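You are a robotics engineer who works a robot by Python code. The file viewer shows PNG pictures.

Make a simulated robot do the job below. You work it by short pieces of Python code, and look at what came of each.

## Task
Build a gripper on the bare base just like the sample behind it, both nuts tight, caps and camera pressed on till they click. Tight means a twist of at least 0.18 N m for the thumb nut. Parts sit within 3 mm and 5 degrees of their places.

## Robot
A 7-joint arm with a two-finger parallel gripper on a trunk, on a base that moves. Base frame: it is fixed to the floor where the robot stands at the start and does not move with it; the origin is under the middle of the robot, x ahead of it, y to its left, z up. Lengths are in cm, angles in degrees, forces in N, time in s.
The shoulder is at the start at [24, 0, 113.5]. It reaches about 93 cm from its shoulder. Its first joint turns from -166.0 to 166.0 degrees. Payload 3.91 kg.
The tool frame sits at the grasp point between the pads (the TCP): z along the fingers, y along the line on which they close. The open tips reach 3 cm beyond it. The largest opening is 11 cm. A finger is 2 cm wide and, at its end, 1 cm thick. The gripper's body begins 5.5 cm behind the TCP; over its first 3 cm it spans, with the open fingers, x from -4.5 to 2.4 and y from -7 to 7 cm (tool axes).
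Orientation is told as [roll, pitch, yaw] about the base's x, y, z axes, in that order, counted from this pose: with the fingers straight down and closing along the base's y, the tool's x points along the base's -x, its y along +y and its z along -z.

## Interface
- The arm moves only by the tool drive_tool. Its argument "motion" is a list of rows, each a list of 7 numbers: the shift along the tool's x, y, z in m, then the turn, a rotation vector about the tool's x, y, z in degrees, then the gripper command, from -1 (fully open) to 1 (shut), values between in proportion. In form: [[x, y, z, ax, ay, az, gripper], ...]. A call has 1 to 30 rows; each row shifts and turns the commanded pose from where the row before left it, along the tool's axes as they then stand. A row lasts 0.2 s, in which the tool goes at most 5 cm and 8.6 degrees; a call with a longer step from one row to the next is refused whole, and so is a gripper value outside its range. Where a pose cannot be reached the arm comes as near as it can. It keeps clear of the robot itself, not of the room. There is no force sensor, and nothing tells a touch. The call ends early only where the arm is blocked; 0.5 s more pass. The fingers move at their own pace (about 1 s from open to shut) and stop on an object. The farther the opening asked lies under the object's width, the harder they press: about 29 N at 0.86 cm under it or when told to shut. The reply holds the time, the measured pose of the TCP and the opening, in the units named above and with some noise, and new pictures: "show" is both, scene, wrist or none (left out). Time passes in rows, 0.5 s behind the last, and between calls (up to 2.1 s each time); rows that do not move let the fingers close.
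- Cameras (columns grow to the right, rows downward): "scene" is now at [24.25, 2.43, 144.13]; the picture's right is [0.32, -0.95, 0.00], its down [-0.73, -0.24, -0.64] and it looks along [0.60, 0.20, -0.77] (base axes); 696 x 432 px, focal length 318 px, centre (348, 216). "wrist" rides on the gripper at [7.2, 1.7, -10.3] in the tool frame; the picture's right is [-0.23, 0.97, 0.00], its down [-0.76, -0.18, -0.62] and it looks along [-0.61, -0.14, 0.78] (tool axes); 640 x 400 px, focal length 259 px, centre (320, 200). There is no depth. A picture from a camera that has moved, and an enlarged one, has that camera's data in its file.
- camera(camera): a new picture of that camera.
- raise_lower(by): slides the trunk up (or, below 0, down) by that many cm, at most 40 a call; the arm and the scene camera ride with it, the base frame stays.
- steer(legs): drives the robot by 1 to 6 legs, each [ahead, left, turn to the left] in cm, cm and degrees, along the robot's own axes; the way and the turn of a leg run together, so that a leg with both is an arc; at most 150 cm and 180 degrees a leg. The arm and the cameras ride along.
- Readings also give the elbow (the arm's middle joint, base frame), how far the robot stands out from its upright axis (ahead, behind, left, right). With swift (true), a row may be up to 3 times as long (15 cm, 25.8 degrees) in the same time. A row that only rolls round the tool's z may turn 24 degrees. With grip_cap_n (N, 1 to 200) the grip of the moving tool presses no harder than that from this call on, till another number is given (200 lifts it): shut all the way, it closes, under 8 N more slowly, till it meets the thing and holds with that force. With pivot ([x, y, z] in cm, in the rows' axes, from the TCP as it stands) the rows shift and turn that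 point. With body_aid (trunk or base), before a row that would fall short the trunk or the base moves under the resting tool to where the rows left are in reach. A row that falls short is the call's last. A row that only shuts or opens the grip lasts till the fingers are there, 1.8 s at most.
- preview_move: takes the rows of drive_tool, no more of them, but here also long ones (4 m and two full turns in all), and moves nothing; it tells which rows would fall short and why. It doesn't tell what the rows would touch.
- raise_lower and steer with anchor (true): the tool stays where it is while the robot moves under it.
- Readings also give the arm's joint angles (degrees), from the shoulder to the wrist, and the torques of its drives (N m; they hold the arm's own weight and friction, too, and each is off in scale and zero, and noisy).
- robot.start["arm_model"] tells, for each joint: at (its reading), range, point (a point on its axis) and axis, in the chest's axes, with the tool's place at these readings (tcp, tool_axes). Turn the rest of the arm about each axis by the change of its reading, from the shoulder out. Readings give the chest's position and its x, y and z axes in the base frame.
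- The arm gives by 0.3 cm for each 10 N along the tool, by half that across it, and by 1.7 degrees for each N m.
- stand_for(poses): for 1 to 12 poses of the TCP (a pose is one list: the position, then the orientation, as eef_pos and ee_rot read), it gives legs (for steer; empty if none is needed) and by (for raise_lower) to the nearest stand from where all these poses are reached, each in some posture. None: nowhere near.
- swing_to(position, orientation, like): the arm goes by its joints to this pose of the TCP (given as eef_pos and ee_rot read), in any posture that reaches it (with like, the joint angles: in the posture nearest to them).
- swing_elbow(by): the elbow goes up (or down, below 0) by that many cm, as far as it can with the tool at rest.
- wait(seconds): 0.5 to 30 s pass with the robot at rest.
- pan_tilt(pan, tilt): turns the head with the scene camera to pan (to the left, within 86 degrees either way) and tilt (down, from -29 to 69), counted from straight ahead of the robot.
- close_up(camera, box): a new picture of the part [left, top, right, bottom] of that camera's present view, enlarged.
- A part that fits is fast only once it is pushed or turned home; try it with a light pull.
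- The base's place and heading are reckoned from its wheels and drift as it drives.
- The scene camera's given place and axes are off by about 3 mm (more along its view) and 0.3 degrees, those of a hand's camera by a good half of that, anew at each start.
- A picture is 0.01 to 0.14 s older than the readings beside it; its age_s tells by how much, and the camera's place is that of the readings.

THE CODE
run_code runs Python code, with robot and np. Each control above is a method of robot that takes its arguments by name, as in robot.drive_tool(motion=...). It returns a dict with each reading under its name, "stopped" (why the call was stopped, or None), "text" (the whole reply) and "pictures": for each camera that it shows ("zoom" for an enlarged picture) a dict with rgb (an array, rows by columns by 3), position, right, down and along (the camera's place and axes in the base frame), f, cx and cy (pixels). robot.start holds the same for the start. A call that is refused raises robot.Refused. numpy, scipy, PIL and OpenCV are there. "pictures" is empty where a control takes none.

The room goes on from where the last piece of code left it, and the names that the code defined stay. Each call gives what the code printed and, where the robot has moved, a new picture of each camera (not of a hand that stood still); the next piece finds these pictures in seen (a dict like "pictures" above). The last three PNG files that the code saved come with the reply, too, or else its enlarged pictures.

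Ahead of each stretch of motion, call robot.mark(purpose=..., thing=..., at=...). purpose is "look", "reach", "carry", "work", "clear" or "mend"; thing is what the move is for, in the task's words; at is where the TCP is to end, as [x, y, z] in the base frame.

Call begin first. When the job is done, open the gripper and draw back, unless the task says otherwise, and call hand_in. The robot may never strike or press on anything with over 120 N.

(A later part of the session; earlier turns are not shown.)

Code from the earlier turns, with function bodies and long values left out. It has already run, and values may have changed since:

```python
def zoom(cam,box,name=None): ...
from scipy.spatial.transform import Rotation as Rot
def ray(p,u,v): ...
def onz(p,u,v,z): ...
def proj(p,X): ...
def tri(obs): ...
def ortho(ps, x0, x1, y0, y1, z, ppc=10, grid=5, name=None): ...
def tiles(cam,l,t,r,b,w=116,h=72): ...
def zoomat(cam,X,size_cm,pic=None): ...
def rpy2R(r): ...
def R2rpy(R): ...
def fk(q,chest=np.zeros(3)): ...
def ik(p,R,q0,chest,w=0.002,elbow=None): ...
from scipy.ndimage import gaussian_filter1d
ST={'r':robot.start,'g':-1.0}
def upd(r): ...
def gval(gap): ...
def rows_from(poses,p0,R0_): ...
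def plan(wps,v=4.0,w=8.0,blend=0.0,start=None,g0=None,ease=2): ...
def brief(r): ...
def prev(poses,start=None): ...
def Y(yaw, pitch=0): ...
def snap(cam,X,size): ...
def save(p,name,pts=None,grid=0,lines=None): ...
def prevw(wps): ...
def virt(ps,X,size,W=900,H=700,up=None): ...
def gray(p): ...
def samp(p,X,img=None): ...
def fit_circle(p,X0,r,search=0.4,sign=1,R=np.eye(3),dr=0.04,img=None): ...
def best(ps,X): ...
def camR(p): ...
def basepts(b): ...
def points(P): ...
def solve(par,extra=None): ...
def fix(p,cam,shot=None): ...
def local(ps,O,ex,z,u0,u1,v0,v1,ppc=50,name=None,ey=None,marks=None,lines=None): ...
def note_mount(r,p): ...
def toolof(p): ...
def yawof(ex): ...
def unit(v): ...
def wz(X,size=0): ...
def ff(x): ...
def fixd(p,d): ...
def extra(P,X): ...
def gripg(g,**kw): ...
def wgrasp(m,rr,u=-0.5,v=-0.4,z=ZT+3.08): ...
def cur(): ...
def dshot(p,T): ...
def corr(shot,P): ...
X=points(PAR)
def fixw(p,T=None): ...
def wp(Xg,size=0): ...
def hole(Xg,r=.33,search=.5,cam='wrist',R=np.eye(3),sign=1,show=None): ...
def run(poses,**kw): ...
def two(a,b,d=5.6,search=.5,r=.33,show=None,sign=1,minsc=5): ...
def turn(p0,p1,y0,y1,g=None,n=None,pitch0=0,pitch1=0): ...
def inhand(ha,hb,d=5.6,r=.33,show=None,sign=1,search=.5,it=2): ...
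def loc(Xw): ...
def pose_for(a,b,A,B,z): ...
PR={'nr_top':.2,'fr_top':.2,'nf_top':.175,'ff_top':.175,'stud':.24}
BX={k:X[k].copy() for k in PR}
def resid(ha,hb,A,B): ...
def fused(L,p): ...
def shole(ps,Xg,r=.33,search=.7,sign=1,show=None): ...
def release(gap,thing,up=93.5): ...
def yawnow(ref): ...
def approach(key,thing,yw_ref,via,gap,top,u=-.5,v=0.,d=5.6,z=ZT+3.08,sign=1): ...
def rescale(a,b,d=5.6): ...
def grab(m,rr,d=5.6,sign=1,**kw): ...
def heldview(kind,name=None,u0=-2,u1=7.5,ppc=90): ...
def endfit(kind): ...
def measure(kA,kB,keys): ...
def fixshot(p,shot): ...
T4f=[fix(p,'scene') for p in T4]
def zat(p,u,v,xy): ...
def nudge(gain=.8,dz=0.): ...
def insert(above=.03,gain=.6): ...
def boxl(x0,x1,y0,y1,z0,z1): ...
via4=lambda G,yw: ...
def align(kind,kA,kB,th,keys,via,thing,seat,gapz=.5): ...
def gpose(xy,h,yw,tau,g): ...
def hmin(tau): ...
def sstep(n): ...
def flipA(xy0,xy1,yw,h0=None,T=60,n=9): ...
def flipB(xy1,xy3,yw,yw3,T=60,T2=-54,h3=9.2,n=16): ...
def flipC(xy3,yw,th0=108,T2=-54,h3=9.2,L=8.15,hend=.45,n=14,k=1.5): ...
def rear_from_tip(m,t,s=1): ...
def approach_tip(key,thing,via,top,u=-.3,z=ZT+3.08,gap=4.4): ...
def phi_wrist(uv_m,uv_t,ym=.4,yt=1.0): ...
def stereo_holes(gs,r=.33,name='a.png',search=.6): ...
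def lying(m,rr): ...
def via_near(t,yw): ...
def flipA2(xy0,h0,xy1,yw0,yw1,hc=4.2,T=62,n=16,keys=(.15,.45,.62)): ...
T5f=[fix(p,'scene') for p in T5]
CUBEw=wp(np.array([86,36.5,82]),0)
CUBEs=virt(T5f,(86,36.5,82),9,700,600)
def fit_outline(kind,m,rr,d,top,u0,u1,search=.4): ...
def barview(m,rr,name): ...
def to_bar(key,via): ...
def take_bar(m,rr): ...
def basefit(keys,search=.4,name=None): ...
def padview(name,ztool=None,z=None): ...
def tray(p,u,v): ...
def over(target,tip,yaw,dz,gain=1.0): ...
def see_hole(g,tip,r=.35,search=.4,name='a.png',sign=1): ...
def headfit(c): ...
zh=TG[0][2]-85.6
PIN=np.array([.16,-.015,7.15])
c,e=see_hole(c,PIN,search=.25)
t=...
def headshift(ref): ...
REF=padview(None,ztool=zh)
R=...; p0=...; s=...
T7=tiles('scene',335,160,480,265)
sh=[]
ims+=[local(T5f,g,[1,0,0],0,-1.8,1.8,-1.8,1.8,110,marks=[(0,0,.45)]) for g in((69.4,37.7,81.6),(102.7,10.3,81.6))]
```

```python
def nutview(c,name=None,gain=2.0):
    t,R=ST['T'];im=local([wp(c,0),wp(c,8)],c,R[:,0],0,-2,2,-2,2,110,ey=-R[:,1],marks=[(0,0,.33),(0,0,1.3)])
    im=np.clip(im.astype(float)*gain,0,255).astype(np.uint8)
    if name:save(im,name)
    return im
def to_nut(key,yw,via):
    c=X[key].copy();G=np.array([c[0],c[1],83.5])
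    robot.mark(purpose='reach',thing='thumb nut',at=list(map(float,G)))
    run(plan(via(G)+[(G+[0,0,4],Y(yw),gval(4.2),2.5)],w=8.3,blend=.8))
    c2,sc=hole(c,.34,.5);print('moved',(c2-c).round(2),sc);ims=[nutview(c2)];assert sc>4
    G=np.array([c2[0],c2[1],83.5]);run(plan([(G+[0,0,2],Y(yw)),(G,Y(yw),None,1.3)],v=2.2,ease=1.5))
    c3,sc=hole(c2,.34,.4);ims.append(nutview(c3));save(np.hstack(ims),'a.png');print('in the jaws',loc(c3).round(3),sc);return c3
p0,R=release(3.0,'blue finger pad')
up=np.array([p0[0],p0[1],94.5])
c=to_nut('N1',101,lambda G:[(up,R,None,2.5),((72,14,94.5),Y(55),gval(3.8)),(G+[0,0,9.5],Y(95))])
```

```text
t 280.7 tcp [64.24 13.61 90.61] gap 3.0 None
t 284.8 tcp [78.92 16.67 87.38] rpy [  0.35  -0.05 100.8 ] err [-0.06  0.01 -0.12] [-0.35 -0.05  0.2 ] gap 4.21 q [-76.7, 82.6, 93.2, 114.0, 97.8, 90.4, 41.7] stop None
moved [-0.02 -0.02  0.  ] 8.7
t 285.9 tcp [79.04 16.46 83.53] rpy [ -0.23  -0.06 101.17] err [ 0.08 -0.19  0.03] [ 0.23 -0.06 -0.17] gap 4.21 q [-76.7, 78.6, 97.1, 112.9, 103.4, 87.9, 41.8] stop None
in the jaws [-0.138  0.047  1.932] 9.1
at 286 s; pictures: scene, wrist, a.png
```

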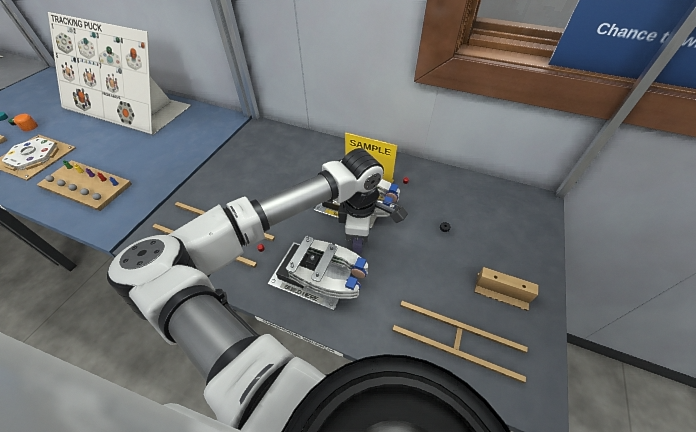

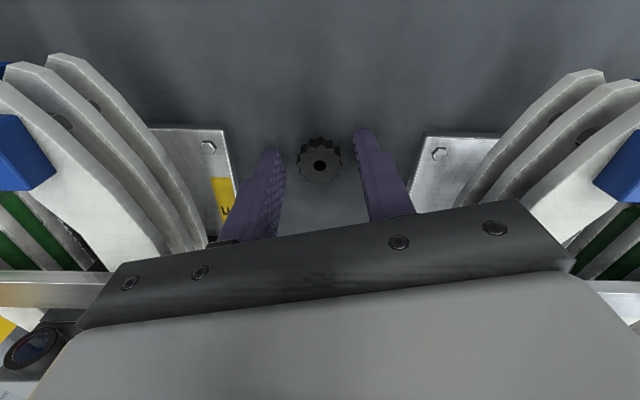

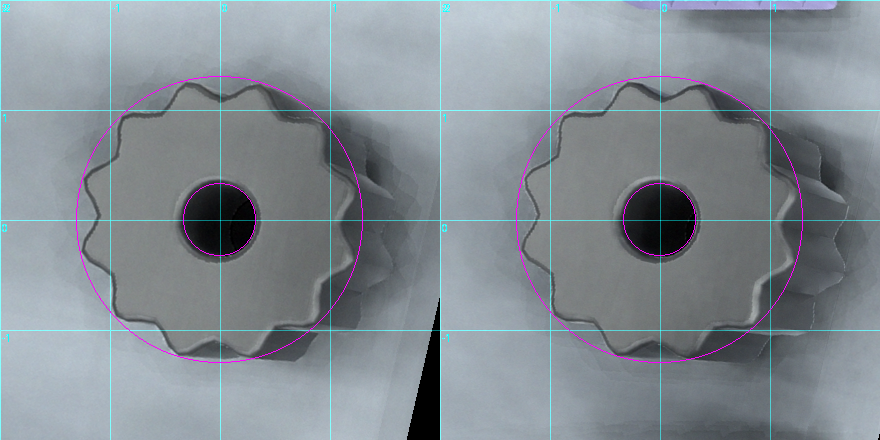

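```python
gripg(1.0,grip_cap_n=15)
t,R=ST['T'];c,sc=hole(t+R@np.array([-.14,0,1.92]),.34,.3,R=R@np.diag([1,-1,-1]));NT=loc(c);print('nut top in hand',NT,sc)
NB=NT+[0,0,1.6]
YN=318
t,R=over(BX['fr_top'],NB,YN,.7);p0,R0_=cur()
robot.mark(purpose='carry',thing='thumb nut, far pin',at=[float(t[0]),float(t[1]),92.9])
ps=plan([(p0+[0,0,4],R0_,None,2.5),(p0+[0,0,10.5],Y(125))]+turn(p0+[0,0,10.5],t+[0,0,1.5],125,YN)+[(t,R,None,.8)],w=8.3,blend=.8)
assert 'every row' in prev(ps)['text']
run(ps)
print(ST['r']['text'])
w=fixw(zoom('wrist',[160,0,480,200]));save(w,'b.png',pts=[BX[k] for k in PR])
```

```text
t 287.2 tcp [79.05 16.45 83.54] gap 2.51 None
nut top in hand [-0.138  0.003  1.92 ] 8.4
32 every row is in reach
t 294.4 tcp [70.93 25.87 93.65] rpy [ -0.15  -0.04 -42.16] err [-0.09  0.14 -0.03] [ 0.15 -0.04  0.16] gap 2.46 q [-95.0, 86.1, 86.4, 120.5, 91.4, 95.1, -163.1] stop None
time: 294.4
eef_pos: [71.02, 25.85, 93.71]
ee_rot: [-0.1, 0.0, -42.2]
finger_gap: 2.46
joint angles: [-95.0, 86.1, 86.4, 120.5, 91.4, 95.1, -163.1]
joint torques: [1.05, 14.71, -7.5, -0.06, 0.14, -0.07, -0.1]
elbow: [37.37, 37.98, 110.79]
joints allow a turn about the tool's z of: [330.0, -10.0]
trunk travel left (down, up): [-65.0, 3.3]
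robot x, y, heading: [12.46, 1.73, -0.1]
stands out: [63.8, 34.0, 42.6, 34.0]
chest position: [26.57, 1.94, 113.23]
chest axes: [[1.0, 0.0006, 0.0001], [-0.0006, 1.0, 0.0], [-0.0001, 0.0, 1.0]]
head pan, tilt: [18.5, 50.6]
at 294 s; pictures: scene, wrist, b.png
```

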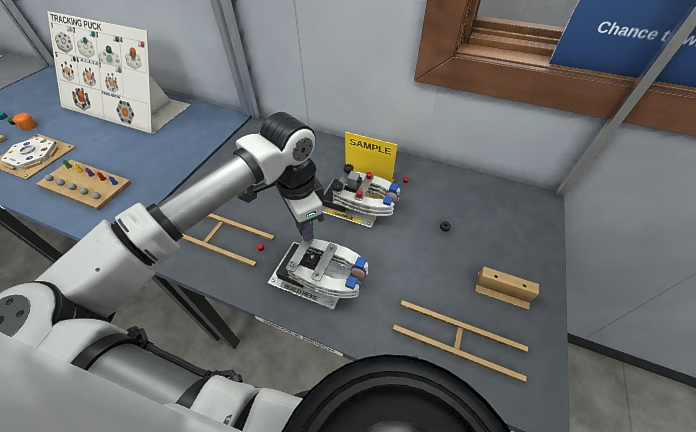

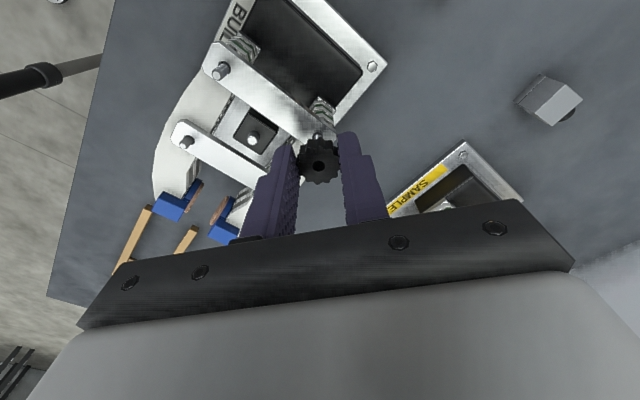

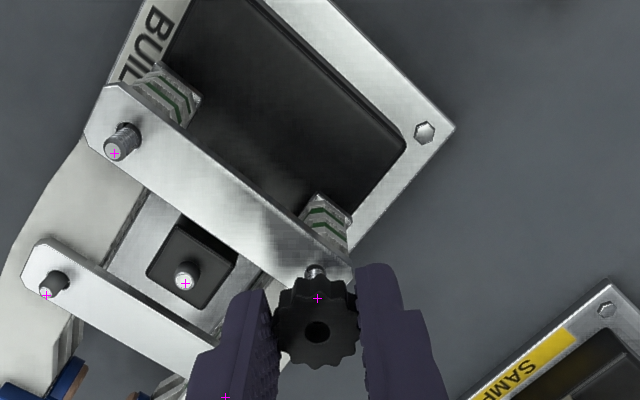

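```python
def nut_in_hand(guess,name='b.png'):
    t,R=ST['T'];c,sc=hole(t+R@guess,.34,.3,R=R@np.diag([1,-1,-1]));nutview(c,name,2.5);print('nut top in hand',loc(c).round(3),sc);return loc(c)
NT=nut_in_hand(NT);NB=NT+[0,0,1.6]
def aim(key,tip,keys):
    d,ims=basefit(keys);save(np.hstack(ims),'a.png');t,R=ST['T'];e=t+R@tip-(BX[key]+d);print('offset',e.round(3));return BX[key]+d,np.linalg.norm(e[:2])
tg,e=aim('fr_top',NB,['nr_top','nf_top','stud'])
```

```text
nut top in hand [-0.157 -0.005  1.92 ] 7.3
using ['nr_top', 'nf_top', 'stud']
base offset [-0.086  0.046  0.   ] 7.1
offset [0.    0.068 0.673]
at 294 s; pictures: b.png, a.png
```

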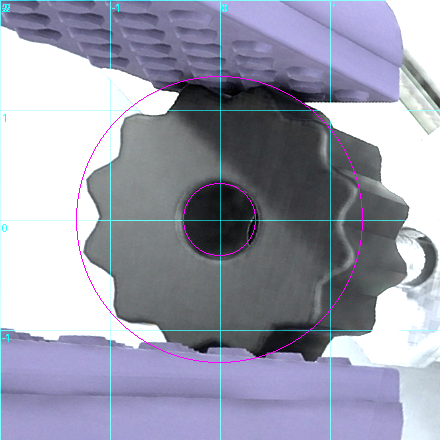

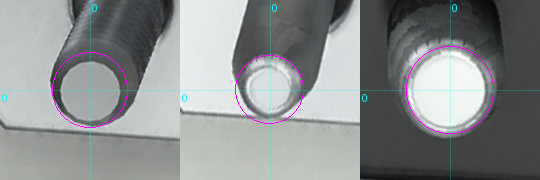

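```python
def jac(q):
    p,R,_=fk(q);J=np.zeros((6,7))
    for i in range(7):
        dq=np.array(q,float);dq[i]+=.01;p2,R2,_=fk(dq);J[:3,i]=(p2-p)/100/np.radians(.01);J[3:,i]=Rot.from_matrix(R2@R.T).as_rotvec()/np.radians(.01)
    return J
def force(ref):
    L=ST['r'];J=jac(np.array(L['joint angles']));d=np.array(L['joint torques'])-ref;w=np.array([1/.4,1/.4,1/.3,1/.4,1/.1,1/.12,0])
    F=np.linalg.lstsq(J[:3].T*w[:,None],-d*w,rcond=None)[0];return F.round(1)
def basefit3(keys):
    th=np.linspace(0,2*np.pi,48,endpoint=False);E=np.stack([np.cos(th),np.sin(th),0*th],1);w=fixw(ST['w']);t,R=ST['T']
    ks=[k for k in keys if 14<proj(w,BX[k])[0]<626 and 14<proj(w,BX[k])[1]<386];ps={k:wp(BX[k]) for k in ks}
    best_=None;mean=np.mean([BX[k] for k in ks],0);ax=(mean-w['position']);ax=ax/ax[2]
    for dz in np.arange(-.6,.61,.03):
        d=ax*dz
        for s,n in((.4,17),(.04,7)):
            g=np.linspace(-s,s,n);D=d+g[:,None,None]*[1,0,0]+g[None,:,None]*[0,1,0];sc=0
            for k,p in ps.items():
                Q=BX[k]+D[:,:,None];sc=sc+(np.abs(samp(p,Q+E*(PR[k]+.02))-samp(p,Q+E*(PR[k]-.02)))**.5).mean(-1)
            i,j=np.unravel_index(sc.argmax(),sc.shape);d=D[i,j]
        if best_ is None or sc.max()>best_[0]:best_=(sc.max(),d)
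    return best_[1],round(best_[0]/len(ks),1)
def nutstate(keys,tag=''):
    t,R=ST['T'];d,sc=basefit3(keys);b=t+R@NB-d;print(tag,'nut bottom (picture)',b.round(2),'(readings)',(t+R@NB).round(2),sc,'F',force(TREF),'t7',ST['r']['joint torques'][6]);return b
TREF=np.array(ST['r']['joint torques']);KK=['nr_top','nf_top','stud']
nutstate(KK)
robot.mark(purpose='work',thing='thumb nut, far pin',at=[float(t[0]),float(t[1]),91.5])
t,R=over(tg,NB,YN,-.45,.6);run(plan([(t,R,None,.4)],ease=1));nutstate(KK)
```

```text
nut bottom (picture) [71.14 25.74 90.22] (readings) [71.04 25.75 90.13] 7.8 F [0. 0. 0.] t7 -0.1
t 295.6 tcp [70.94 25.8  92.48] rpy [ -0.29  -0.04 -42.19] err [ 0.01 -0.02 -0.05] [ 0.29 -0.04  0.19] gap 2.46 q [-95.1, 85.3, 87.8, 120.5, 92.7, 94.3, -163.0] stop None
 nut bottom (picture) [71.15 25.7  89.08] (readings) [71.05 25.68 88.96] 7.9 F [ 0.2 -1.3 -0.3] t7 -0.15
at 296 s; pictures: scene, wrist, 1177_zoom.png, 1178_zoom.png, 1179_zoom.png
```

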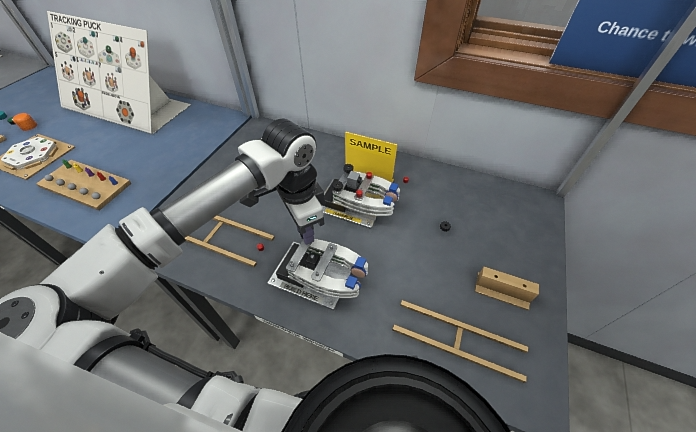

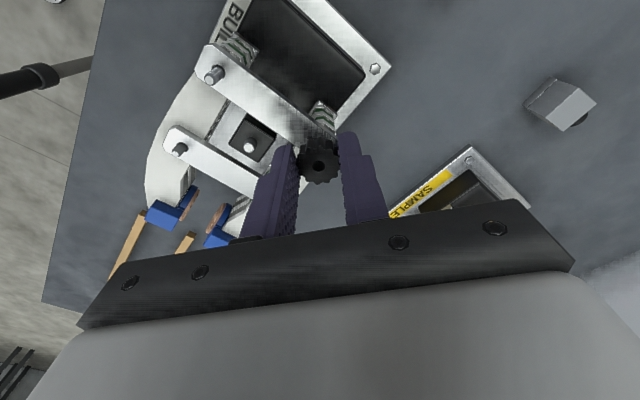

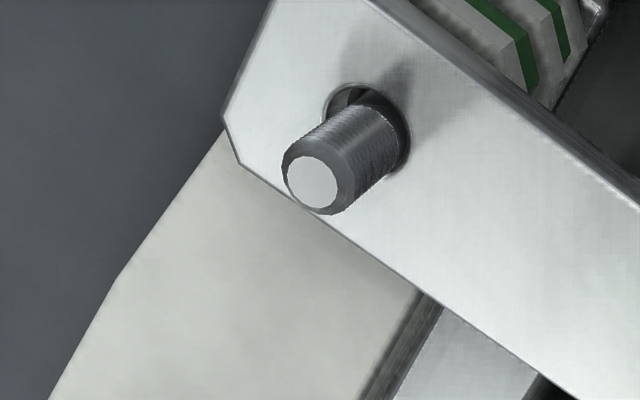

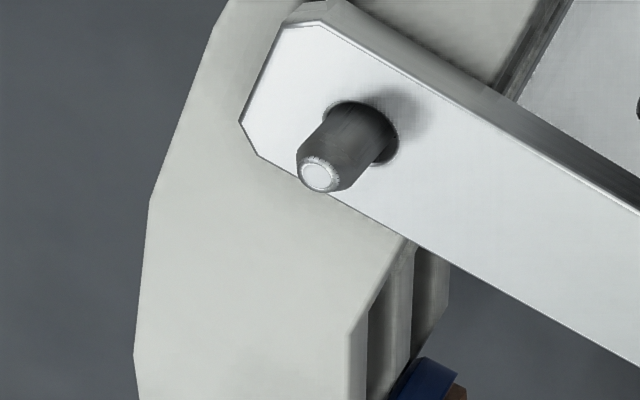

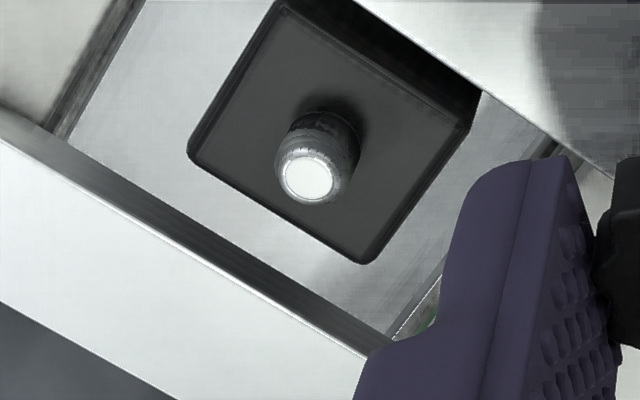

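```python
def step(dz,ang=0,**kw):
    r=upd(robot.drive_tool(motion=[[0,0,dz/100,0,0,ang,ST['g']]],**kw));cur();return r
for i in range(3):
    step(.35);b=nutstate(KK);F=force(TREF)
    if F[2]>2.5: break
NT=nut_in_hand(NT)
```

```text
nut bottom (picture) [71.15 25.71 88.79] (readings) [71.08 25.7  88.67] 7.8 F [ 0.1 -0.5 -0.1] t7 -0.1
 nut bottom (picture) [71.13 25.64 88.41] (readings) [71.05 25.65 88.35] 7.9 F [-0.2 -1.3 -2.1] t7 -0.09
 nut bottom (picture) [71.12 25.64 88.42] (readings) [71.04 25.68 88.36] 7.7 F [-2.3 -3.   6.6] t7 -0.11
nut top in hand [-0.197 -0.03   1.92 ] 4.7
at 297 s; pictures: scene, wrist, b.png
```

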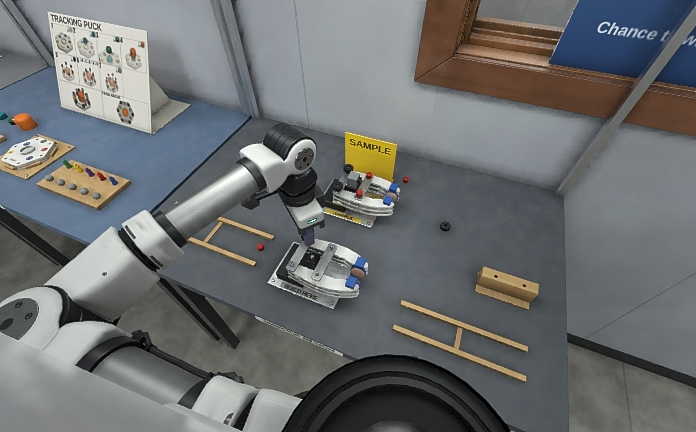

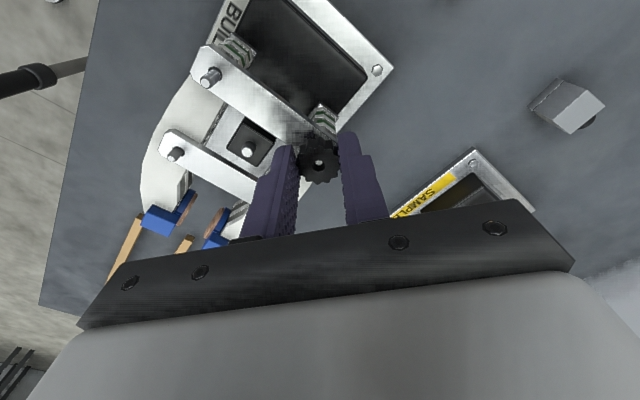

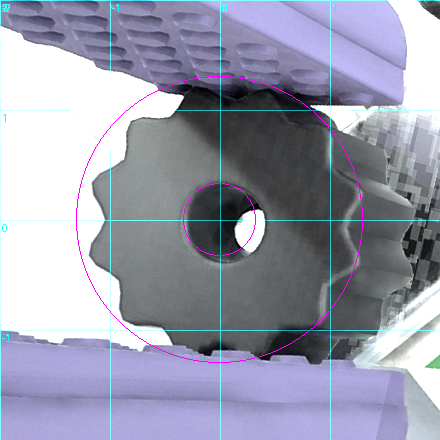

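```python
NT=np.array([-.16,-.005,1.92]);NB=NT+[0,0,1.6]
ALLK=['nr_top','nf_top','stud','ff_top']
def twist(ang,dz=0.,per=22.,**kw):
    n=max(int(np.ceil(abs(ang)/per)),1)
    rows=[[0,0,0,0,0,ang/n,ST['g']] for _ in range(n)]
    if dz: rows=[[0,0,dz/100,0,0,0,ST['g']]]+rows
    r=upd(robot.drive_tool(motion=rows,pivot=[float(NT[0]),float(NT[1]),0.],**kw));t,R=cur()
    print('yaw',R2rpy(R).round(1),'q7',r['joint angles'][6],'t7',r['joint torques'][6],'gap',r['finger_gap'],'nut bottom',(t+R@NB).round(2),'F',force(TREF),r['stopped']);return r
def phase(name=None):
    """lobe phase of the nut in the hand (0 = two lobes square to each pad)"""
    t,R=ST['T'];c=t+R@NT;p=wp(c,0);th=np.radians(np.arange(100,260,1.));E=np.cos(th)[:,None]*R[:,0]+np.sin(th)[:,None]*R[:,1]
    g=samp(p,c+E*1.17);g=np.abs(g-np.median(samp(p,c+E*.8)));g=g-gaussian_filter1d(g,12)
    z=(g*np.exp(12j*th)).sum();ph=np.degrees(np.angle(z))/12
    if name: nutview(c,name,2.5)
    return round(ph,1)
print(phase())
twist(110);print(phase('b.png'));b=nutstate(ALLK)
```

```text
2.5
yaw [  -0.1   -0.1 -151.6] q7 -53.8 t7 -0.06 gap 2.46 nut bottom [71.21 25.61 88.33] F [ 2.  -3.3  7.3] None
1.7
 nut bottom (picture) [71.17 25.66 88.42] (readings) [71.21 25.61 88.33] 3.7 F [ 2.  -3.3  7.3] t7 -0.06
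at 298 s; pictures: scene, wrist, b.png
```

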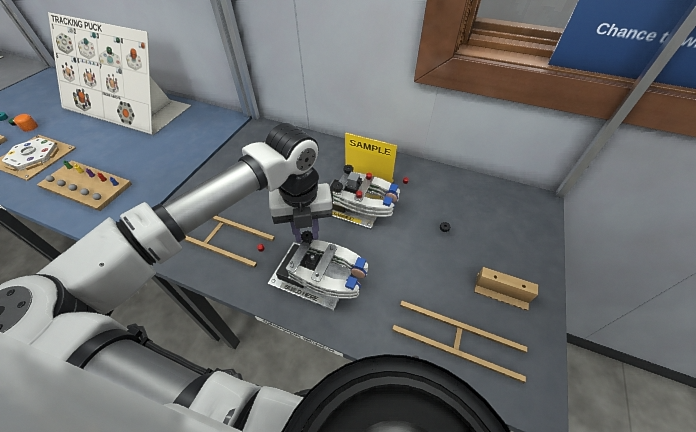

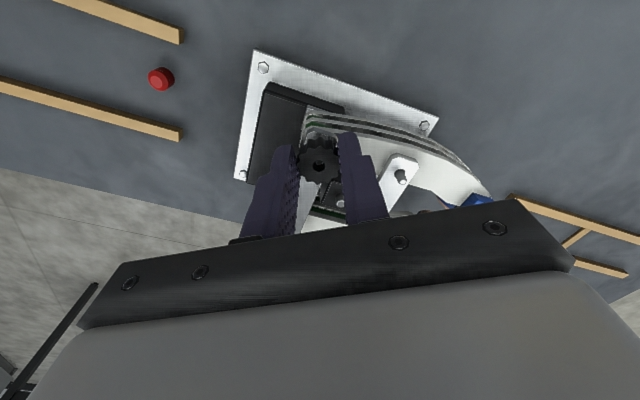

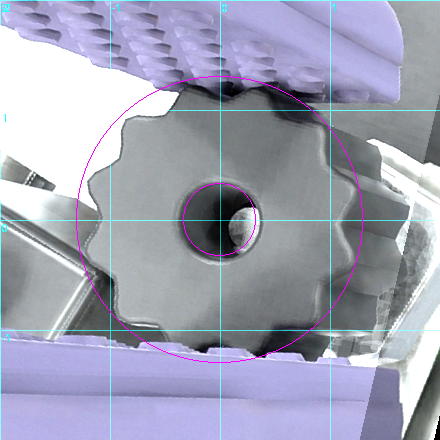

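```python
def boreview():
    t,R=ST['T'];c=t+R@NT;im=local([wp(c,0)],c,R[:,0],0,-.6,.8,-.6,.6,250,ey=-R[:,1],marks=[(0,0,.33)]);return np.clip(im.astype(float)*1.8,0,255).astype(np.uint8)
BV=[boreview()]
r=twist(110);print(phase());BV.append(boreview())
if r['joint torques'][6]<.08:
    r=twist(110);print(phase('b.png'));BV.append(boreview());b=nutstate(ALLK)
save(np.hstack(BV),'a.png')
```

```text
yaw [-0.2  0.1 98.4] q7 55.6 t7 -0.06 gap 2.45 nut bottom [71.13 25.55 88.32] F [-0.7 -3.6  5.6] None
1.1
yaw [ -0.2  -0.2 -11.8] q7 166.2 t7 -0.08 gap 2.45 nut bottom [71.06 25.64 88.24] F [-1.6 -4.4  5.8] None
1.0
 nut bottom (picture) [71.15 25.6  88.21] (readings) [71.06 25.64 88.24] 7.7 F [-1.6 -4.4  5.8] t7 -0.08
at 301 s; pictures: scene, wrist, b.png, a.png
```

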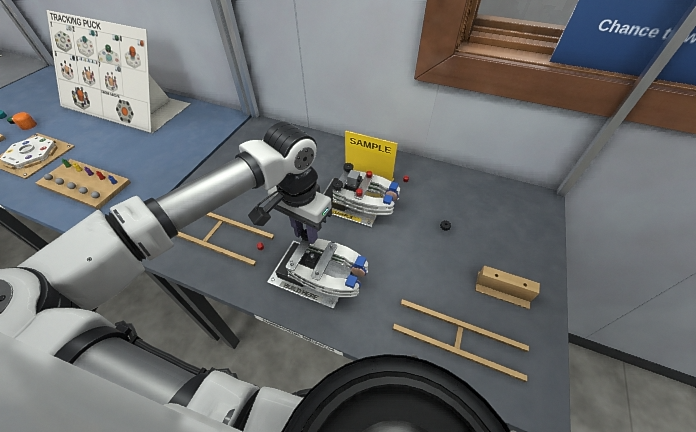

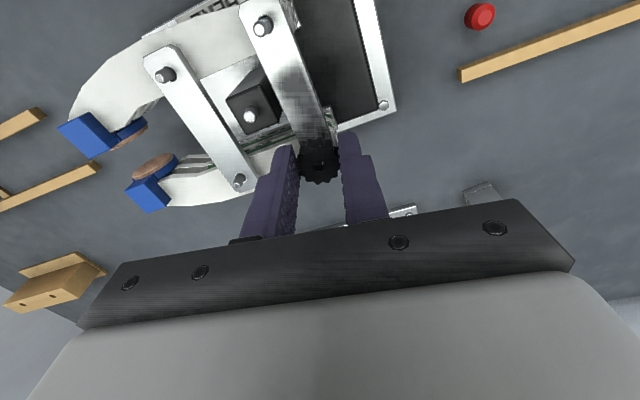

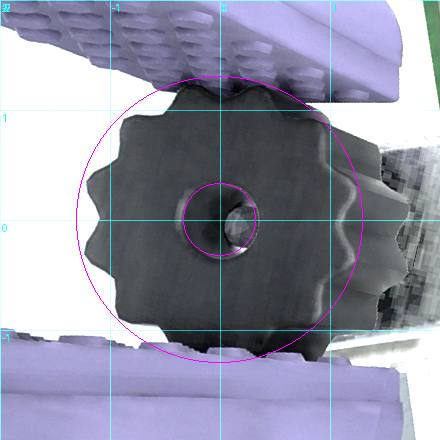

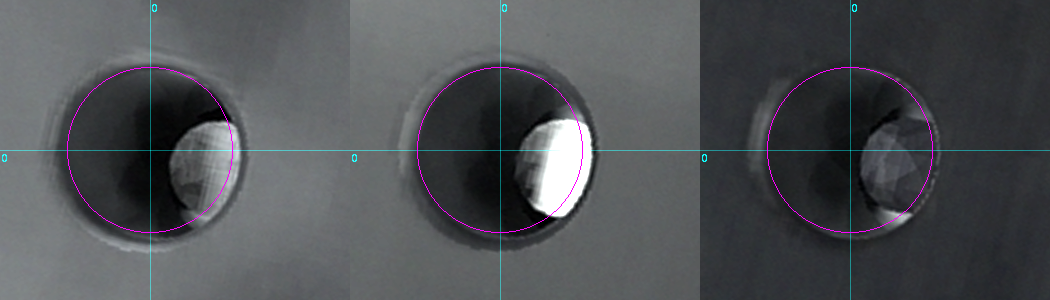

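```python
def rewind(ang=330,shift=(0,0,0),gap=3.5,cap=15):
    g=gval(gap);n=int(np.ceil(ang/23.9))
    rows=[[0,0,0,0,0,0,g]]
    if np.any(shift): rows+=[[shift[0]/100,shift[1]/100,shift[2]/100,0,0,0,g]]
    rows+=[[0,0,0,0,0,-ang/n,g] for _ in range(n)]
    r=upd(robot.drive_tool(motion=rows));ST['g']=g;t,R=cur();print('rewound',t.round(2),R2rpy(R).round(1),'q7',r['joint angles'][6],'t7',r['joint torques'][6],r['stopped'])
rewind(330,shift=(NT[0],0,0))
TREF=np.array(ST['r']['joint torques'])
t,R=ST['T'];c,sc=hole(np.array([*tg[:2],89.82]),.34,.4);print('nut in the jaws',loc(c).round(2),sc);NT=loc(c);print(phase('b.png'))
```

```text
rewound [71.1  25.76 91.54] [  0.1  -0.1 -41.8] q7 -163.8 t7 -0.13 None
nut in the jaws [-0.13 -0.13  1.72] 4.2
1.6
at 305 s; pictures: scene, wrist, b.png
```

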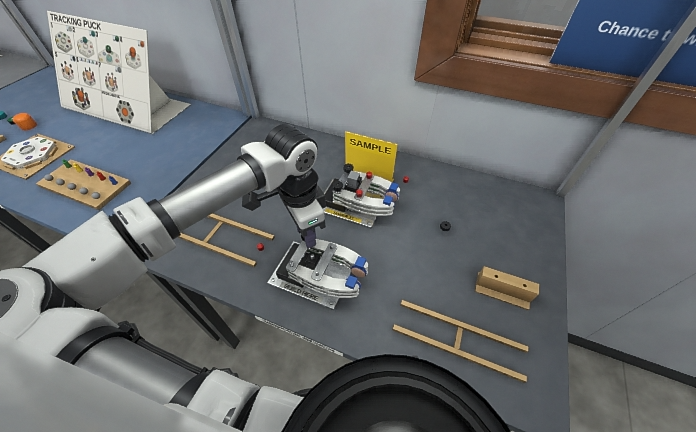

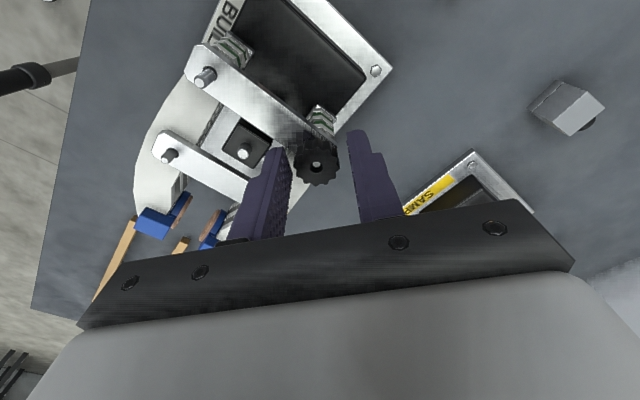

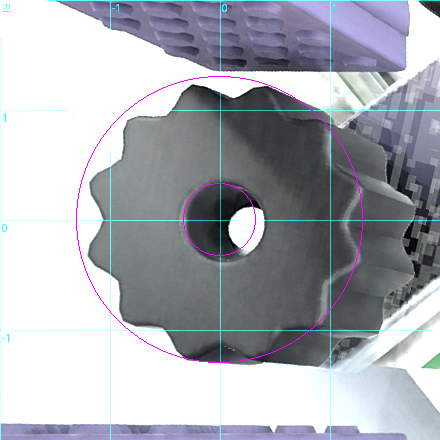

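```python
def regrip(shift):
    r=upd(robot.drive_tool(motion=[[shift[0]/100,shift[1]/100,shift[2]/100,0,0,0,ST['g']],[0,0,0,0,0,0,1.]]));ST['g']=1.;t,R=cur();print('gripped',t.round(2),r['finger_gap'],force(TREF))
regrip((-.1,-.13,0));NT=np.array([0,0,1.72]);NB=NT+[0,0,1.6];BV=[boreview()]
def stroke(total=330,chunk=110,lim=.05):
    done=0
    while done<total-1:
        r=twist(chunk);done+=chunk;BV.append(boreview());print('phase',phase('b.png'))
        if r['joint torques'][6]>lim or r['stopped'] or r['finger_gap']>2.52: print('resists');break
    save(np.hstack(BV),'a.png')
stroke()
```

```text
gripped [71.09 25.66 91.54] 2.46 [-1.  -0.7  0.9]
yaw [   0.1   -0.  -152.2] q7 -53.5 t7 -0.11 gap 2.46 nut bottom [71.12 25.65 88.19] F [-0.6  0.1  0.5] None
phase 1.9
yaw [ 0.  -0.1 97.8] q7 56.4 t7 -0.12 gap 2.46 nut bottom [71.09 25.63 88.15] F [-0.4  0.5  0.7] None
phase 1.0
yaw [  0.1  -0.1 -12. ] q7 166.1 t7 -0.18 gap 2.46 nut bottom [71.14 25.65 88.14] F [-0.1 -0.3 -5.9] None
phase 0.9
at 311 s; pictures: scene, wrist, b.png, a.png
```

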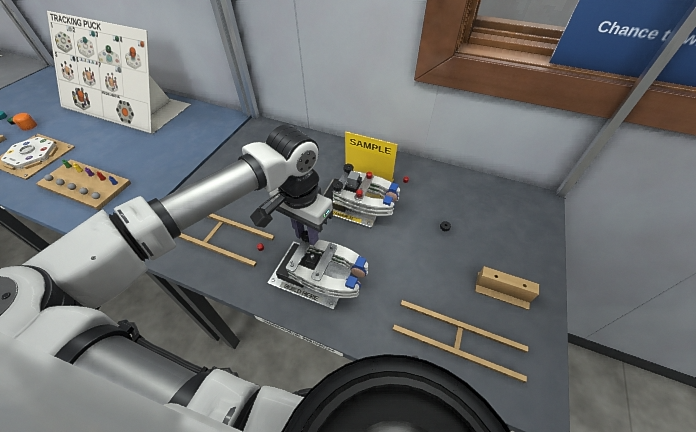

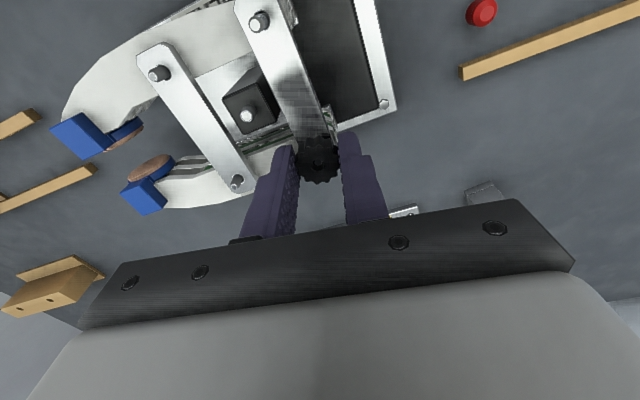

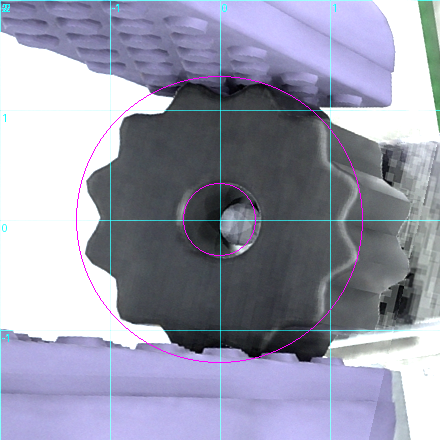

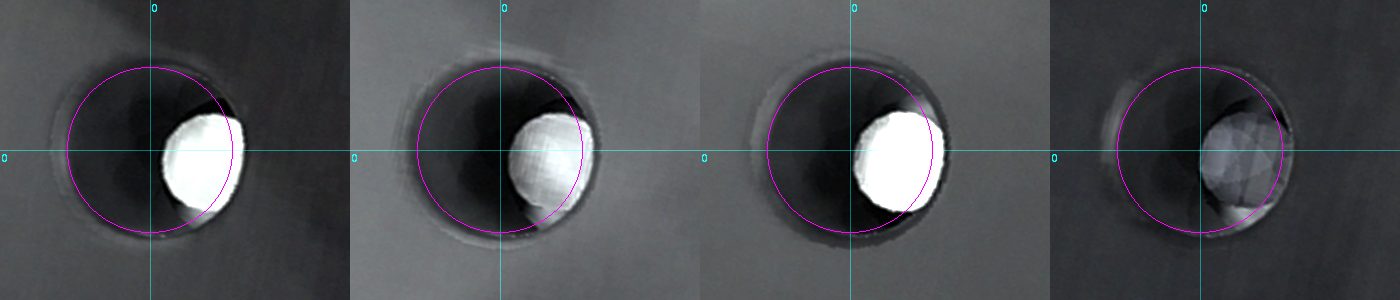

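```python
def again(dz=.1,**kw):
    global TREF,BV
    g=gval(3.5);n=14
    rows=[[0,0,0,0,0,0,g]]+[[0,0,0,0,0,-330/n,g] for _ in range(n)]+[[0,0,dz/100,0,0,0,g],[0,0,0,0,0,0,1.]]
    r=upd(robot.drive_tool(motion=rows));ST['g']=1.;t,R=cur();print('regripped',t.round(2),'q7',r['joint angles'][6],'t7',r['joint torques'][6],'gap',r['finger_gap'],force(TREF),r['stopped']);BV=[boreview()];print('phase',phase())
again();stroke()
```

```text
regripped [71.15 25.66 91.52] q7 -163.6 t7 -0.1 gap 2.46 [-1.1 -0.5  4.7] None
phase 1.5
yaw [   0.    -0.1 -152.2] q7 -53.5 t7 -0.13 gap 2.46 nut bottom [71.15 25.58 88.16] F [-1.  -0.3  4.5] None
phase 2.4
yaw [ 0.1 -0.1 98. ] q7 56.2 t7 -0.07 gap 2.46 nut bottom [71.15 25.68 88.23] F [-0.9  1.7  3.8] None
phase 0.6
yaw [  0.1  -0.2 -12.2] q7 166.3 t7 -0.1 gap 2.46 nut bottom [71.19 25.68 88.15] F [-0.2 -0.5  1. ] None
phase -0.1
at 321 s; pictures: scene, wrist, b.png, a.png
```

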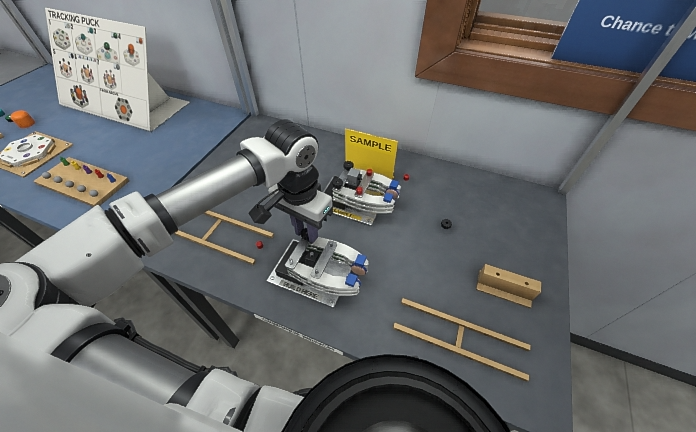

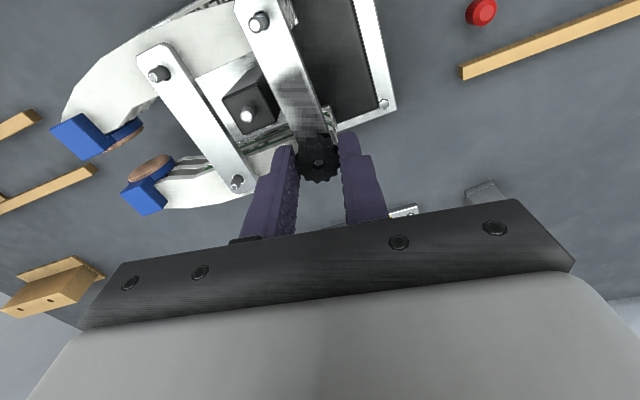

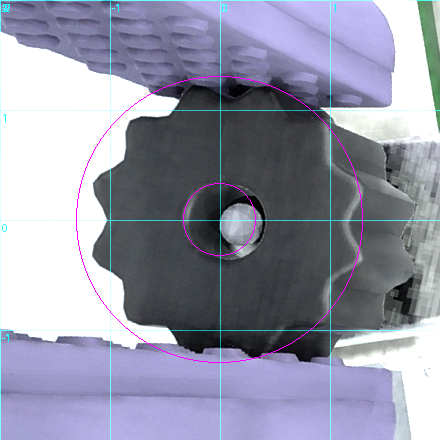

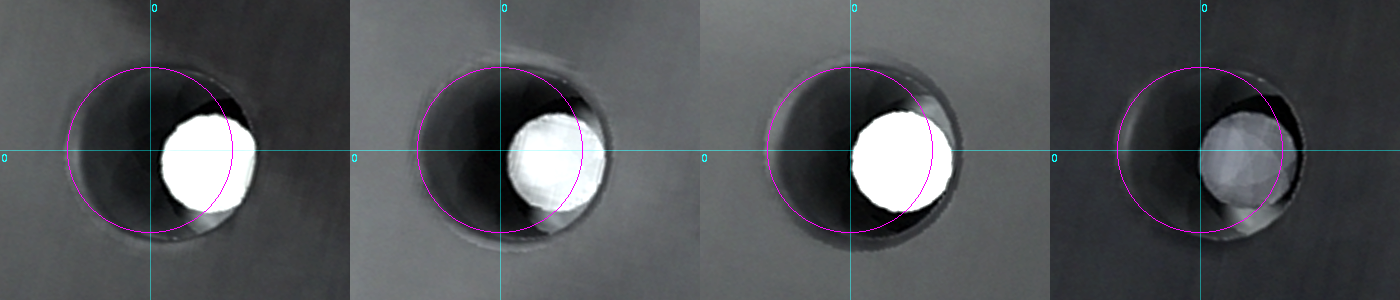

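```python
again(dz=0.03);stroke(chunk=55,lim=0.02)
```

```text
regripped [71.17 25.61 91.35] q7 -163.8 t7 -0.08 gap 2.46 [-0.1 -0.3  0.6] None
phase 1.6
yaw [  0.1   0.  -96.9] q7 -109.0 t7 -0.08 gap 2.45 nut bottom [71.13 25.52 88.01] F [-1.8 -0.6  1.5] None
phase -0.2
yaw [   0.1    0.  -152.1] q7 -53.6 t7 -0.08 gap 2.45 nut bottom [71.08 25.54 88.02] F [-3.4 -1.1  0.6] None
phase 2.2
yaw [  0.2  -0.1 153.1] q7 1.2 t7 -0.06 gap 2.45 nut bottom [71.11 25.61 88.04] F [-3.2  1.5 -0.6] None
phase -2.1
yaw [ 0.1 -0.1 98.1] q7 56.1 t7 -0.07 gap 2.46 nut bottom [71.12 25.69 88.04] F [-1.4  2.4 -1.8] None
phase 0.3
yaw [ 0.2 -0.2 43.1] q7 111.0 t7 -0.08 gap 2.45 nut bottom [71.22 25.64 87.98] F [-2.   2.3  0.1] None
phase -0.0
yaw [  0.1  -0.1 -12. ] q7 166.1 t7 -0.19 gap 2.45 nut bottom [71.24 25.57 87.98] F [-0.1 -0.2 -5.7] None
phase -0.1
at 333 s; pictures: scene, wrist, b.png
```

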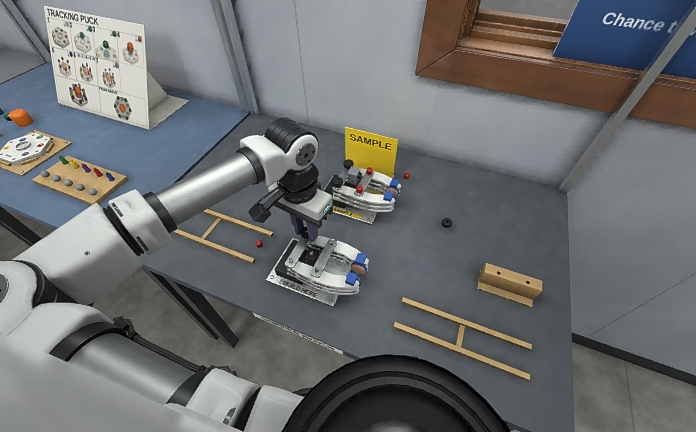

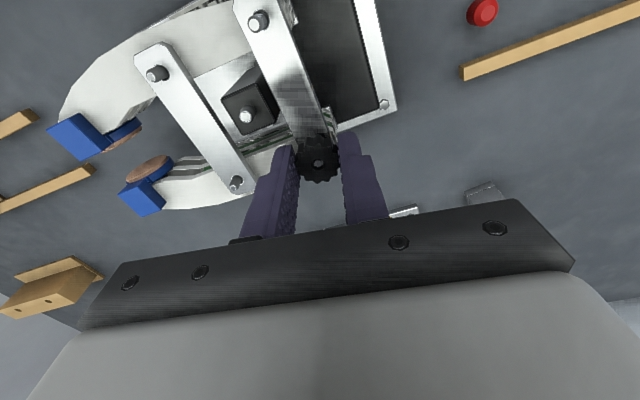

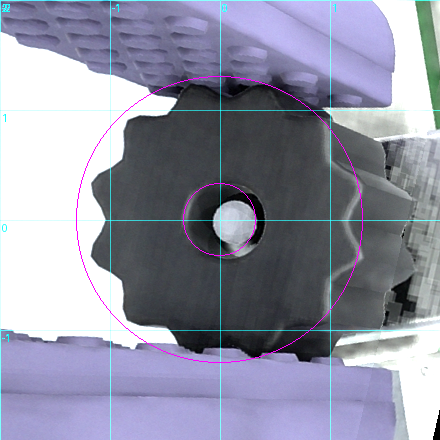

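```python
print(ST['r']['chest position'],ST['r']['trunk travel left (down, up)'],ST['r']['elbow'])
again(dz=0.0);stroke(chunk=44,total=308,lim=0.0)
```

```text
[26.91, 1.91, 111.86] [-63.4, 4.8] [37.4, 38.21, 113.49]
regripped [71.1  25.62 91.53] q7 -163.7 t7 -0.08 gap 2.45 [-1.3 -0.9  4.9] None
phase 1.4
yaw [ -0.1   0.1 -86. ] q7 -119.6 t7 -0.05 gap 2.45 nut bottom [71.07 25.59 88.2 ] F [-0.3 -1.4  4. ] None
phase -2.5
yaw [  -0.2    0.1 -129.9] q7 -75.8 t7 -0.04 gap 2.45 nut bottom [71.05 25.58 88.2 ] F [-0.2 -0.5  4. ] None
phase -2.7
yaw [  -0.2    0.1 -174.1] q7 -31.6 t7 -0.07 gap 2.45 nut bottom [71.08 25.63 88.16] F [-0.3 -0.7  3.6] None
phase -11.1
yaw [ -0.2   0.2 142.5] q7 11.8 t7 0.09 gap 2.53 nut bottom [71.12 25.59 88.19] F [0.5 0.3 2. ] None
phase 2.1
resists
at 342 s; pictures: scene, wrist, b.png, a.png
```

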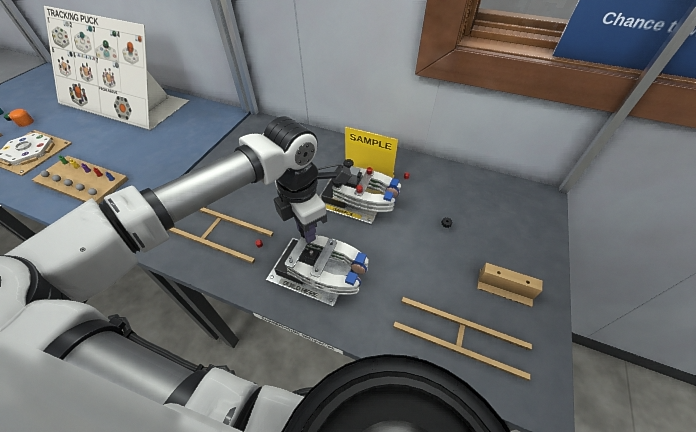

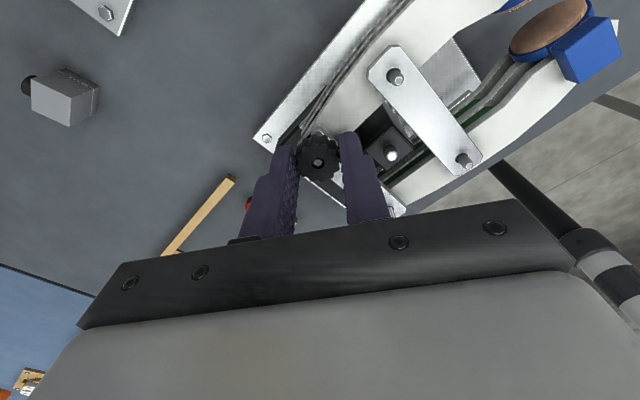

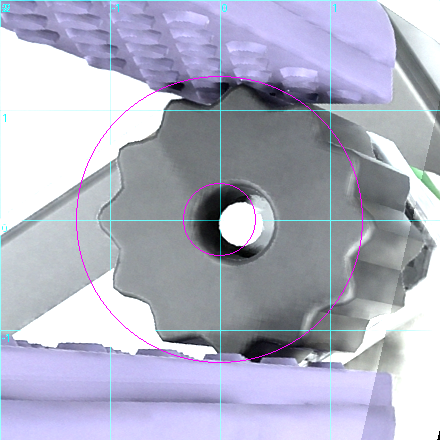

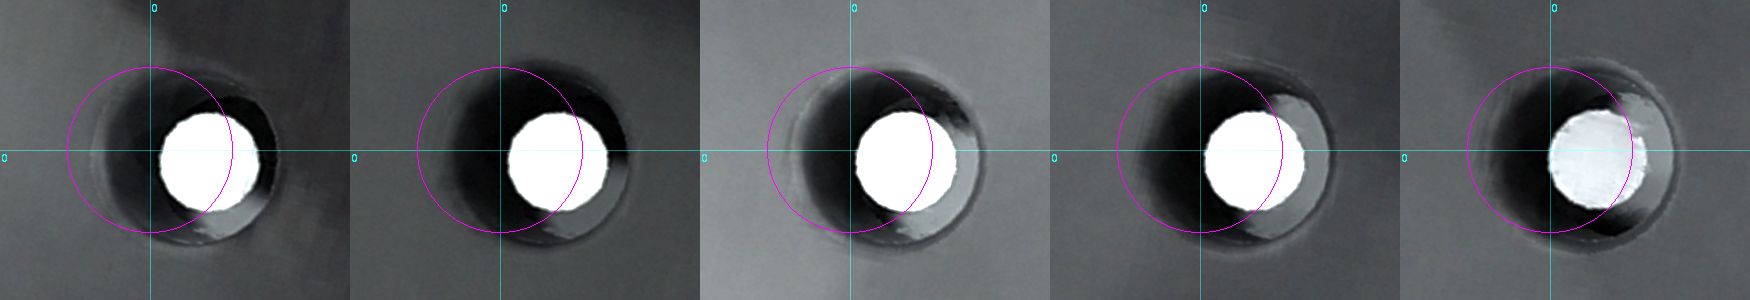

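```python
NT=np.array([0.08,0,1.85])
def tighten(cap=28,goal=.30,base=-.08,stepdeg=8,n=6):
    out=[]
    for i in range(n):
        rows=[[0,0,0,0,0,stepdeg,1.]]
        if i==0: rows=[[0,0,0,0,0,0,1.]]+rows
        r=upd(robot.drive_tool(motion=rows,grip_cap_n=cap));t,R=cur()
        print('q7',r['joint angles'][6],'twist',round(r['joint torques'][6]-base,2),'gap',r['finger_gap'],r['stopped']);out.append(nutview(t+R@NT,None,2.2)[::2,::2])
        if r['joint torques'][6]-base>=goal: break
    save(np.hstack(out),'a.png')
tighten()
```

```text
q7 19.7 twist 0.14 gap 2.46 None
q7 27.9 twist 0.28 gap 2.43 None
q7 35.3 twist 0.35 gap 2.44 None
at 344 s; pictures: scene, wrist, a.png
```

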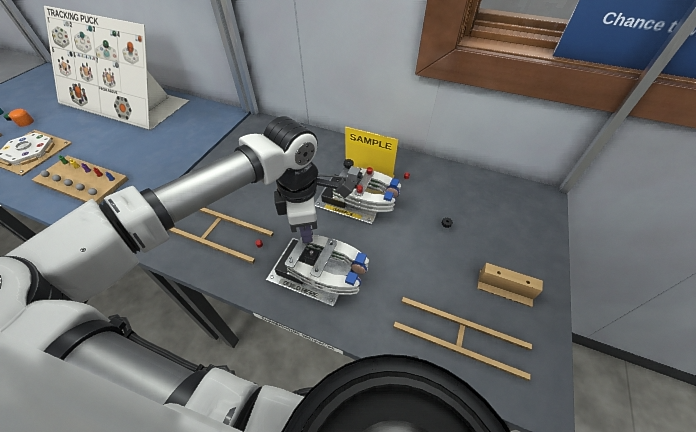

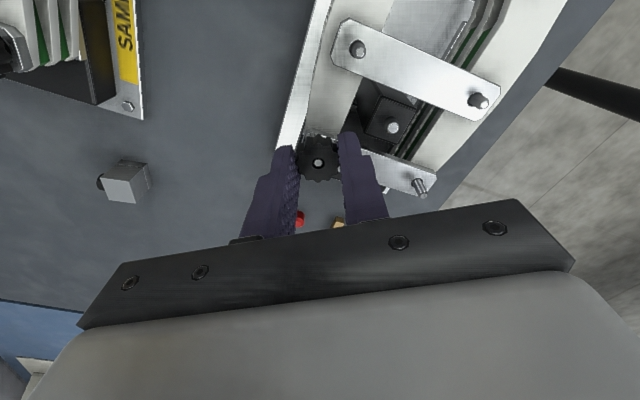

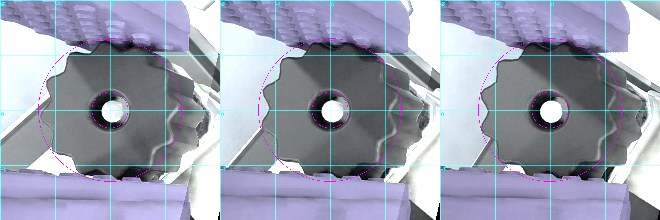

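```python
p0,R=release(3.6,'thumb nut, far pin',95)
up=np.array([p0[0],p0[1],95.])
c=to_nut('N2',194,lambda G:[(up,R,None,2.5),((80,8,95),Y(160),gval(4.2)),(G+[-1,1,8],Y(190))])
```

```text
t 344.6 tcp [71.12 25.57 91.47] gap 3.62 None
t 347.9 tcp [90.14 -2.49 87.34] rpy [   0.     -0.1  -165.87] err [ 0.01  0.12 -0.16] [-0.   -0.1  -0.13] gap 4.19 q [-42.0, 92.8, 99.7, 94.9, 87.9, 80.2, -66.5] stop None
moved [-0.08  0.    0.  ] 9.1
t 349.0 tcp [90.12 -2.65 83.49] rpy [   0.04    0.01 -165.9 ] err [ 0.07 -0.04 -0.01] [-0.04  0.01 -0.1 ] gap 4.19 q [-41.3, 90.0, 102.7, 93.9, 90.9, 77.3, -66.7] stop None
in the jaws [-0.022 -0.052  1.891] 9.6
at 349 s; pictures: scene, wrist, a.png
```

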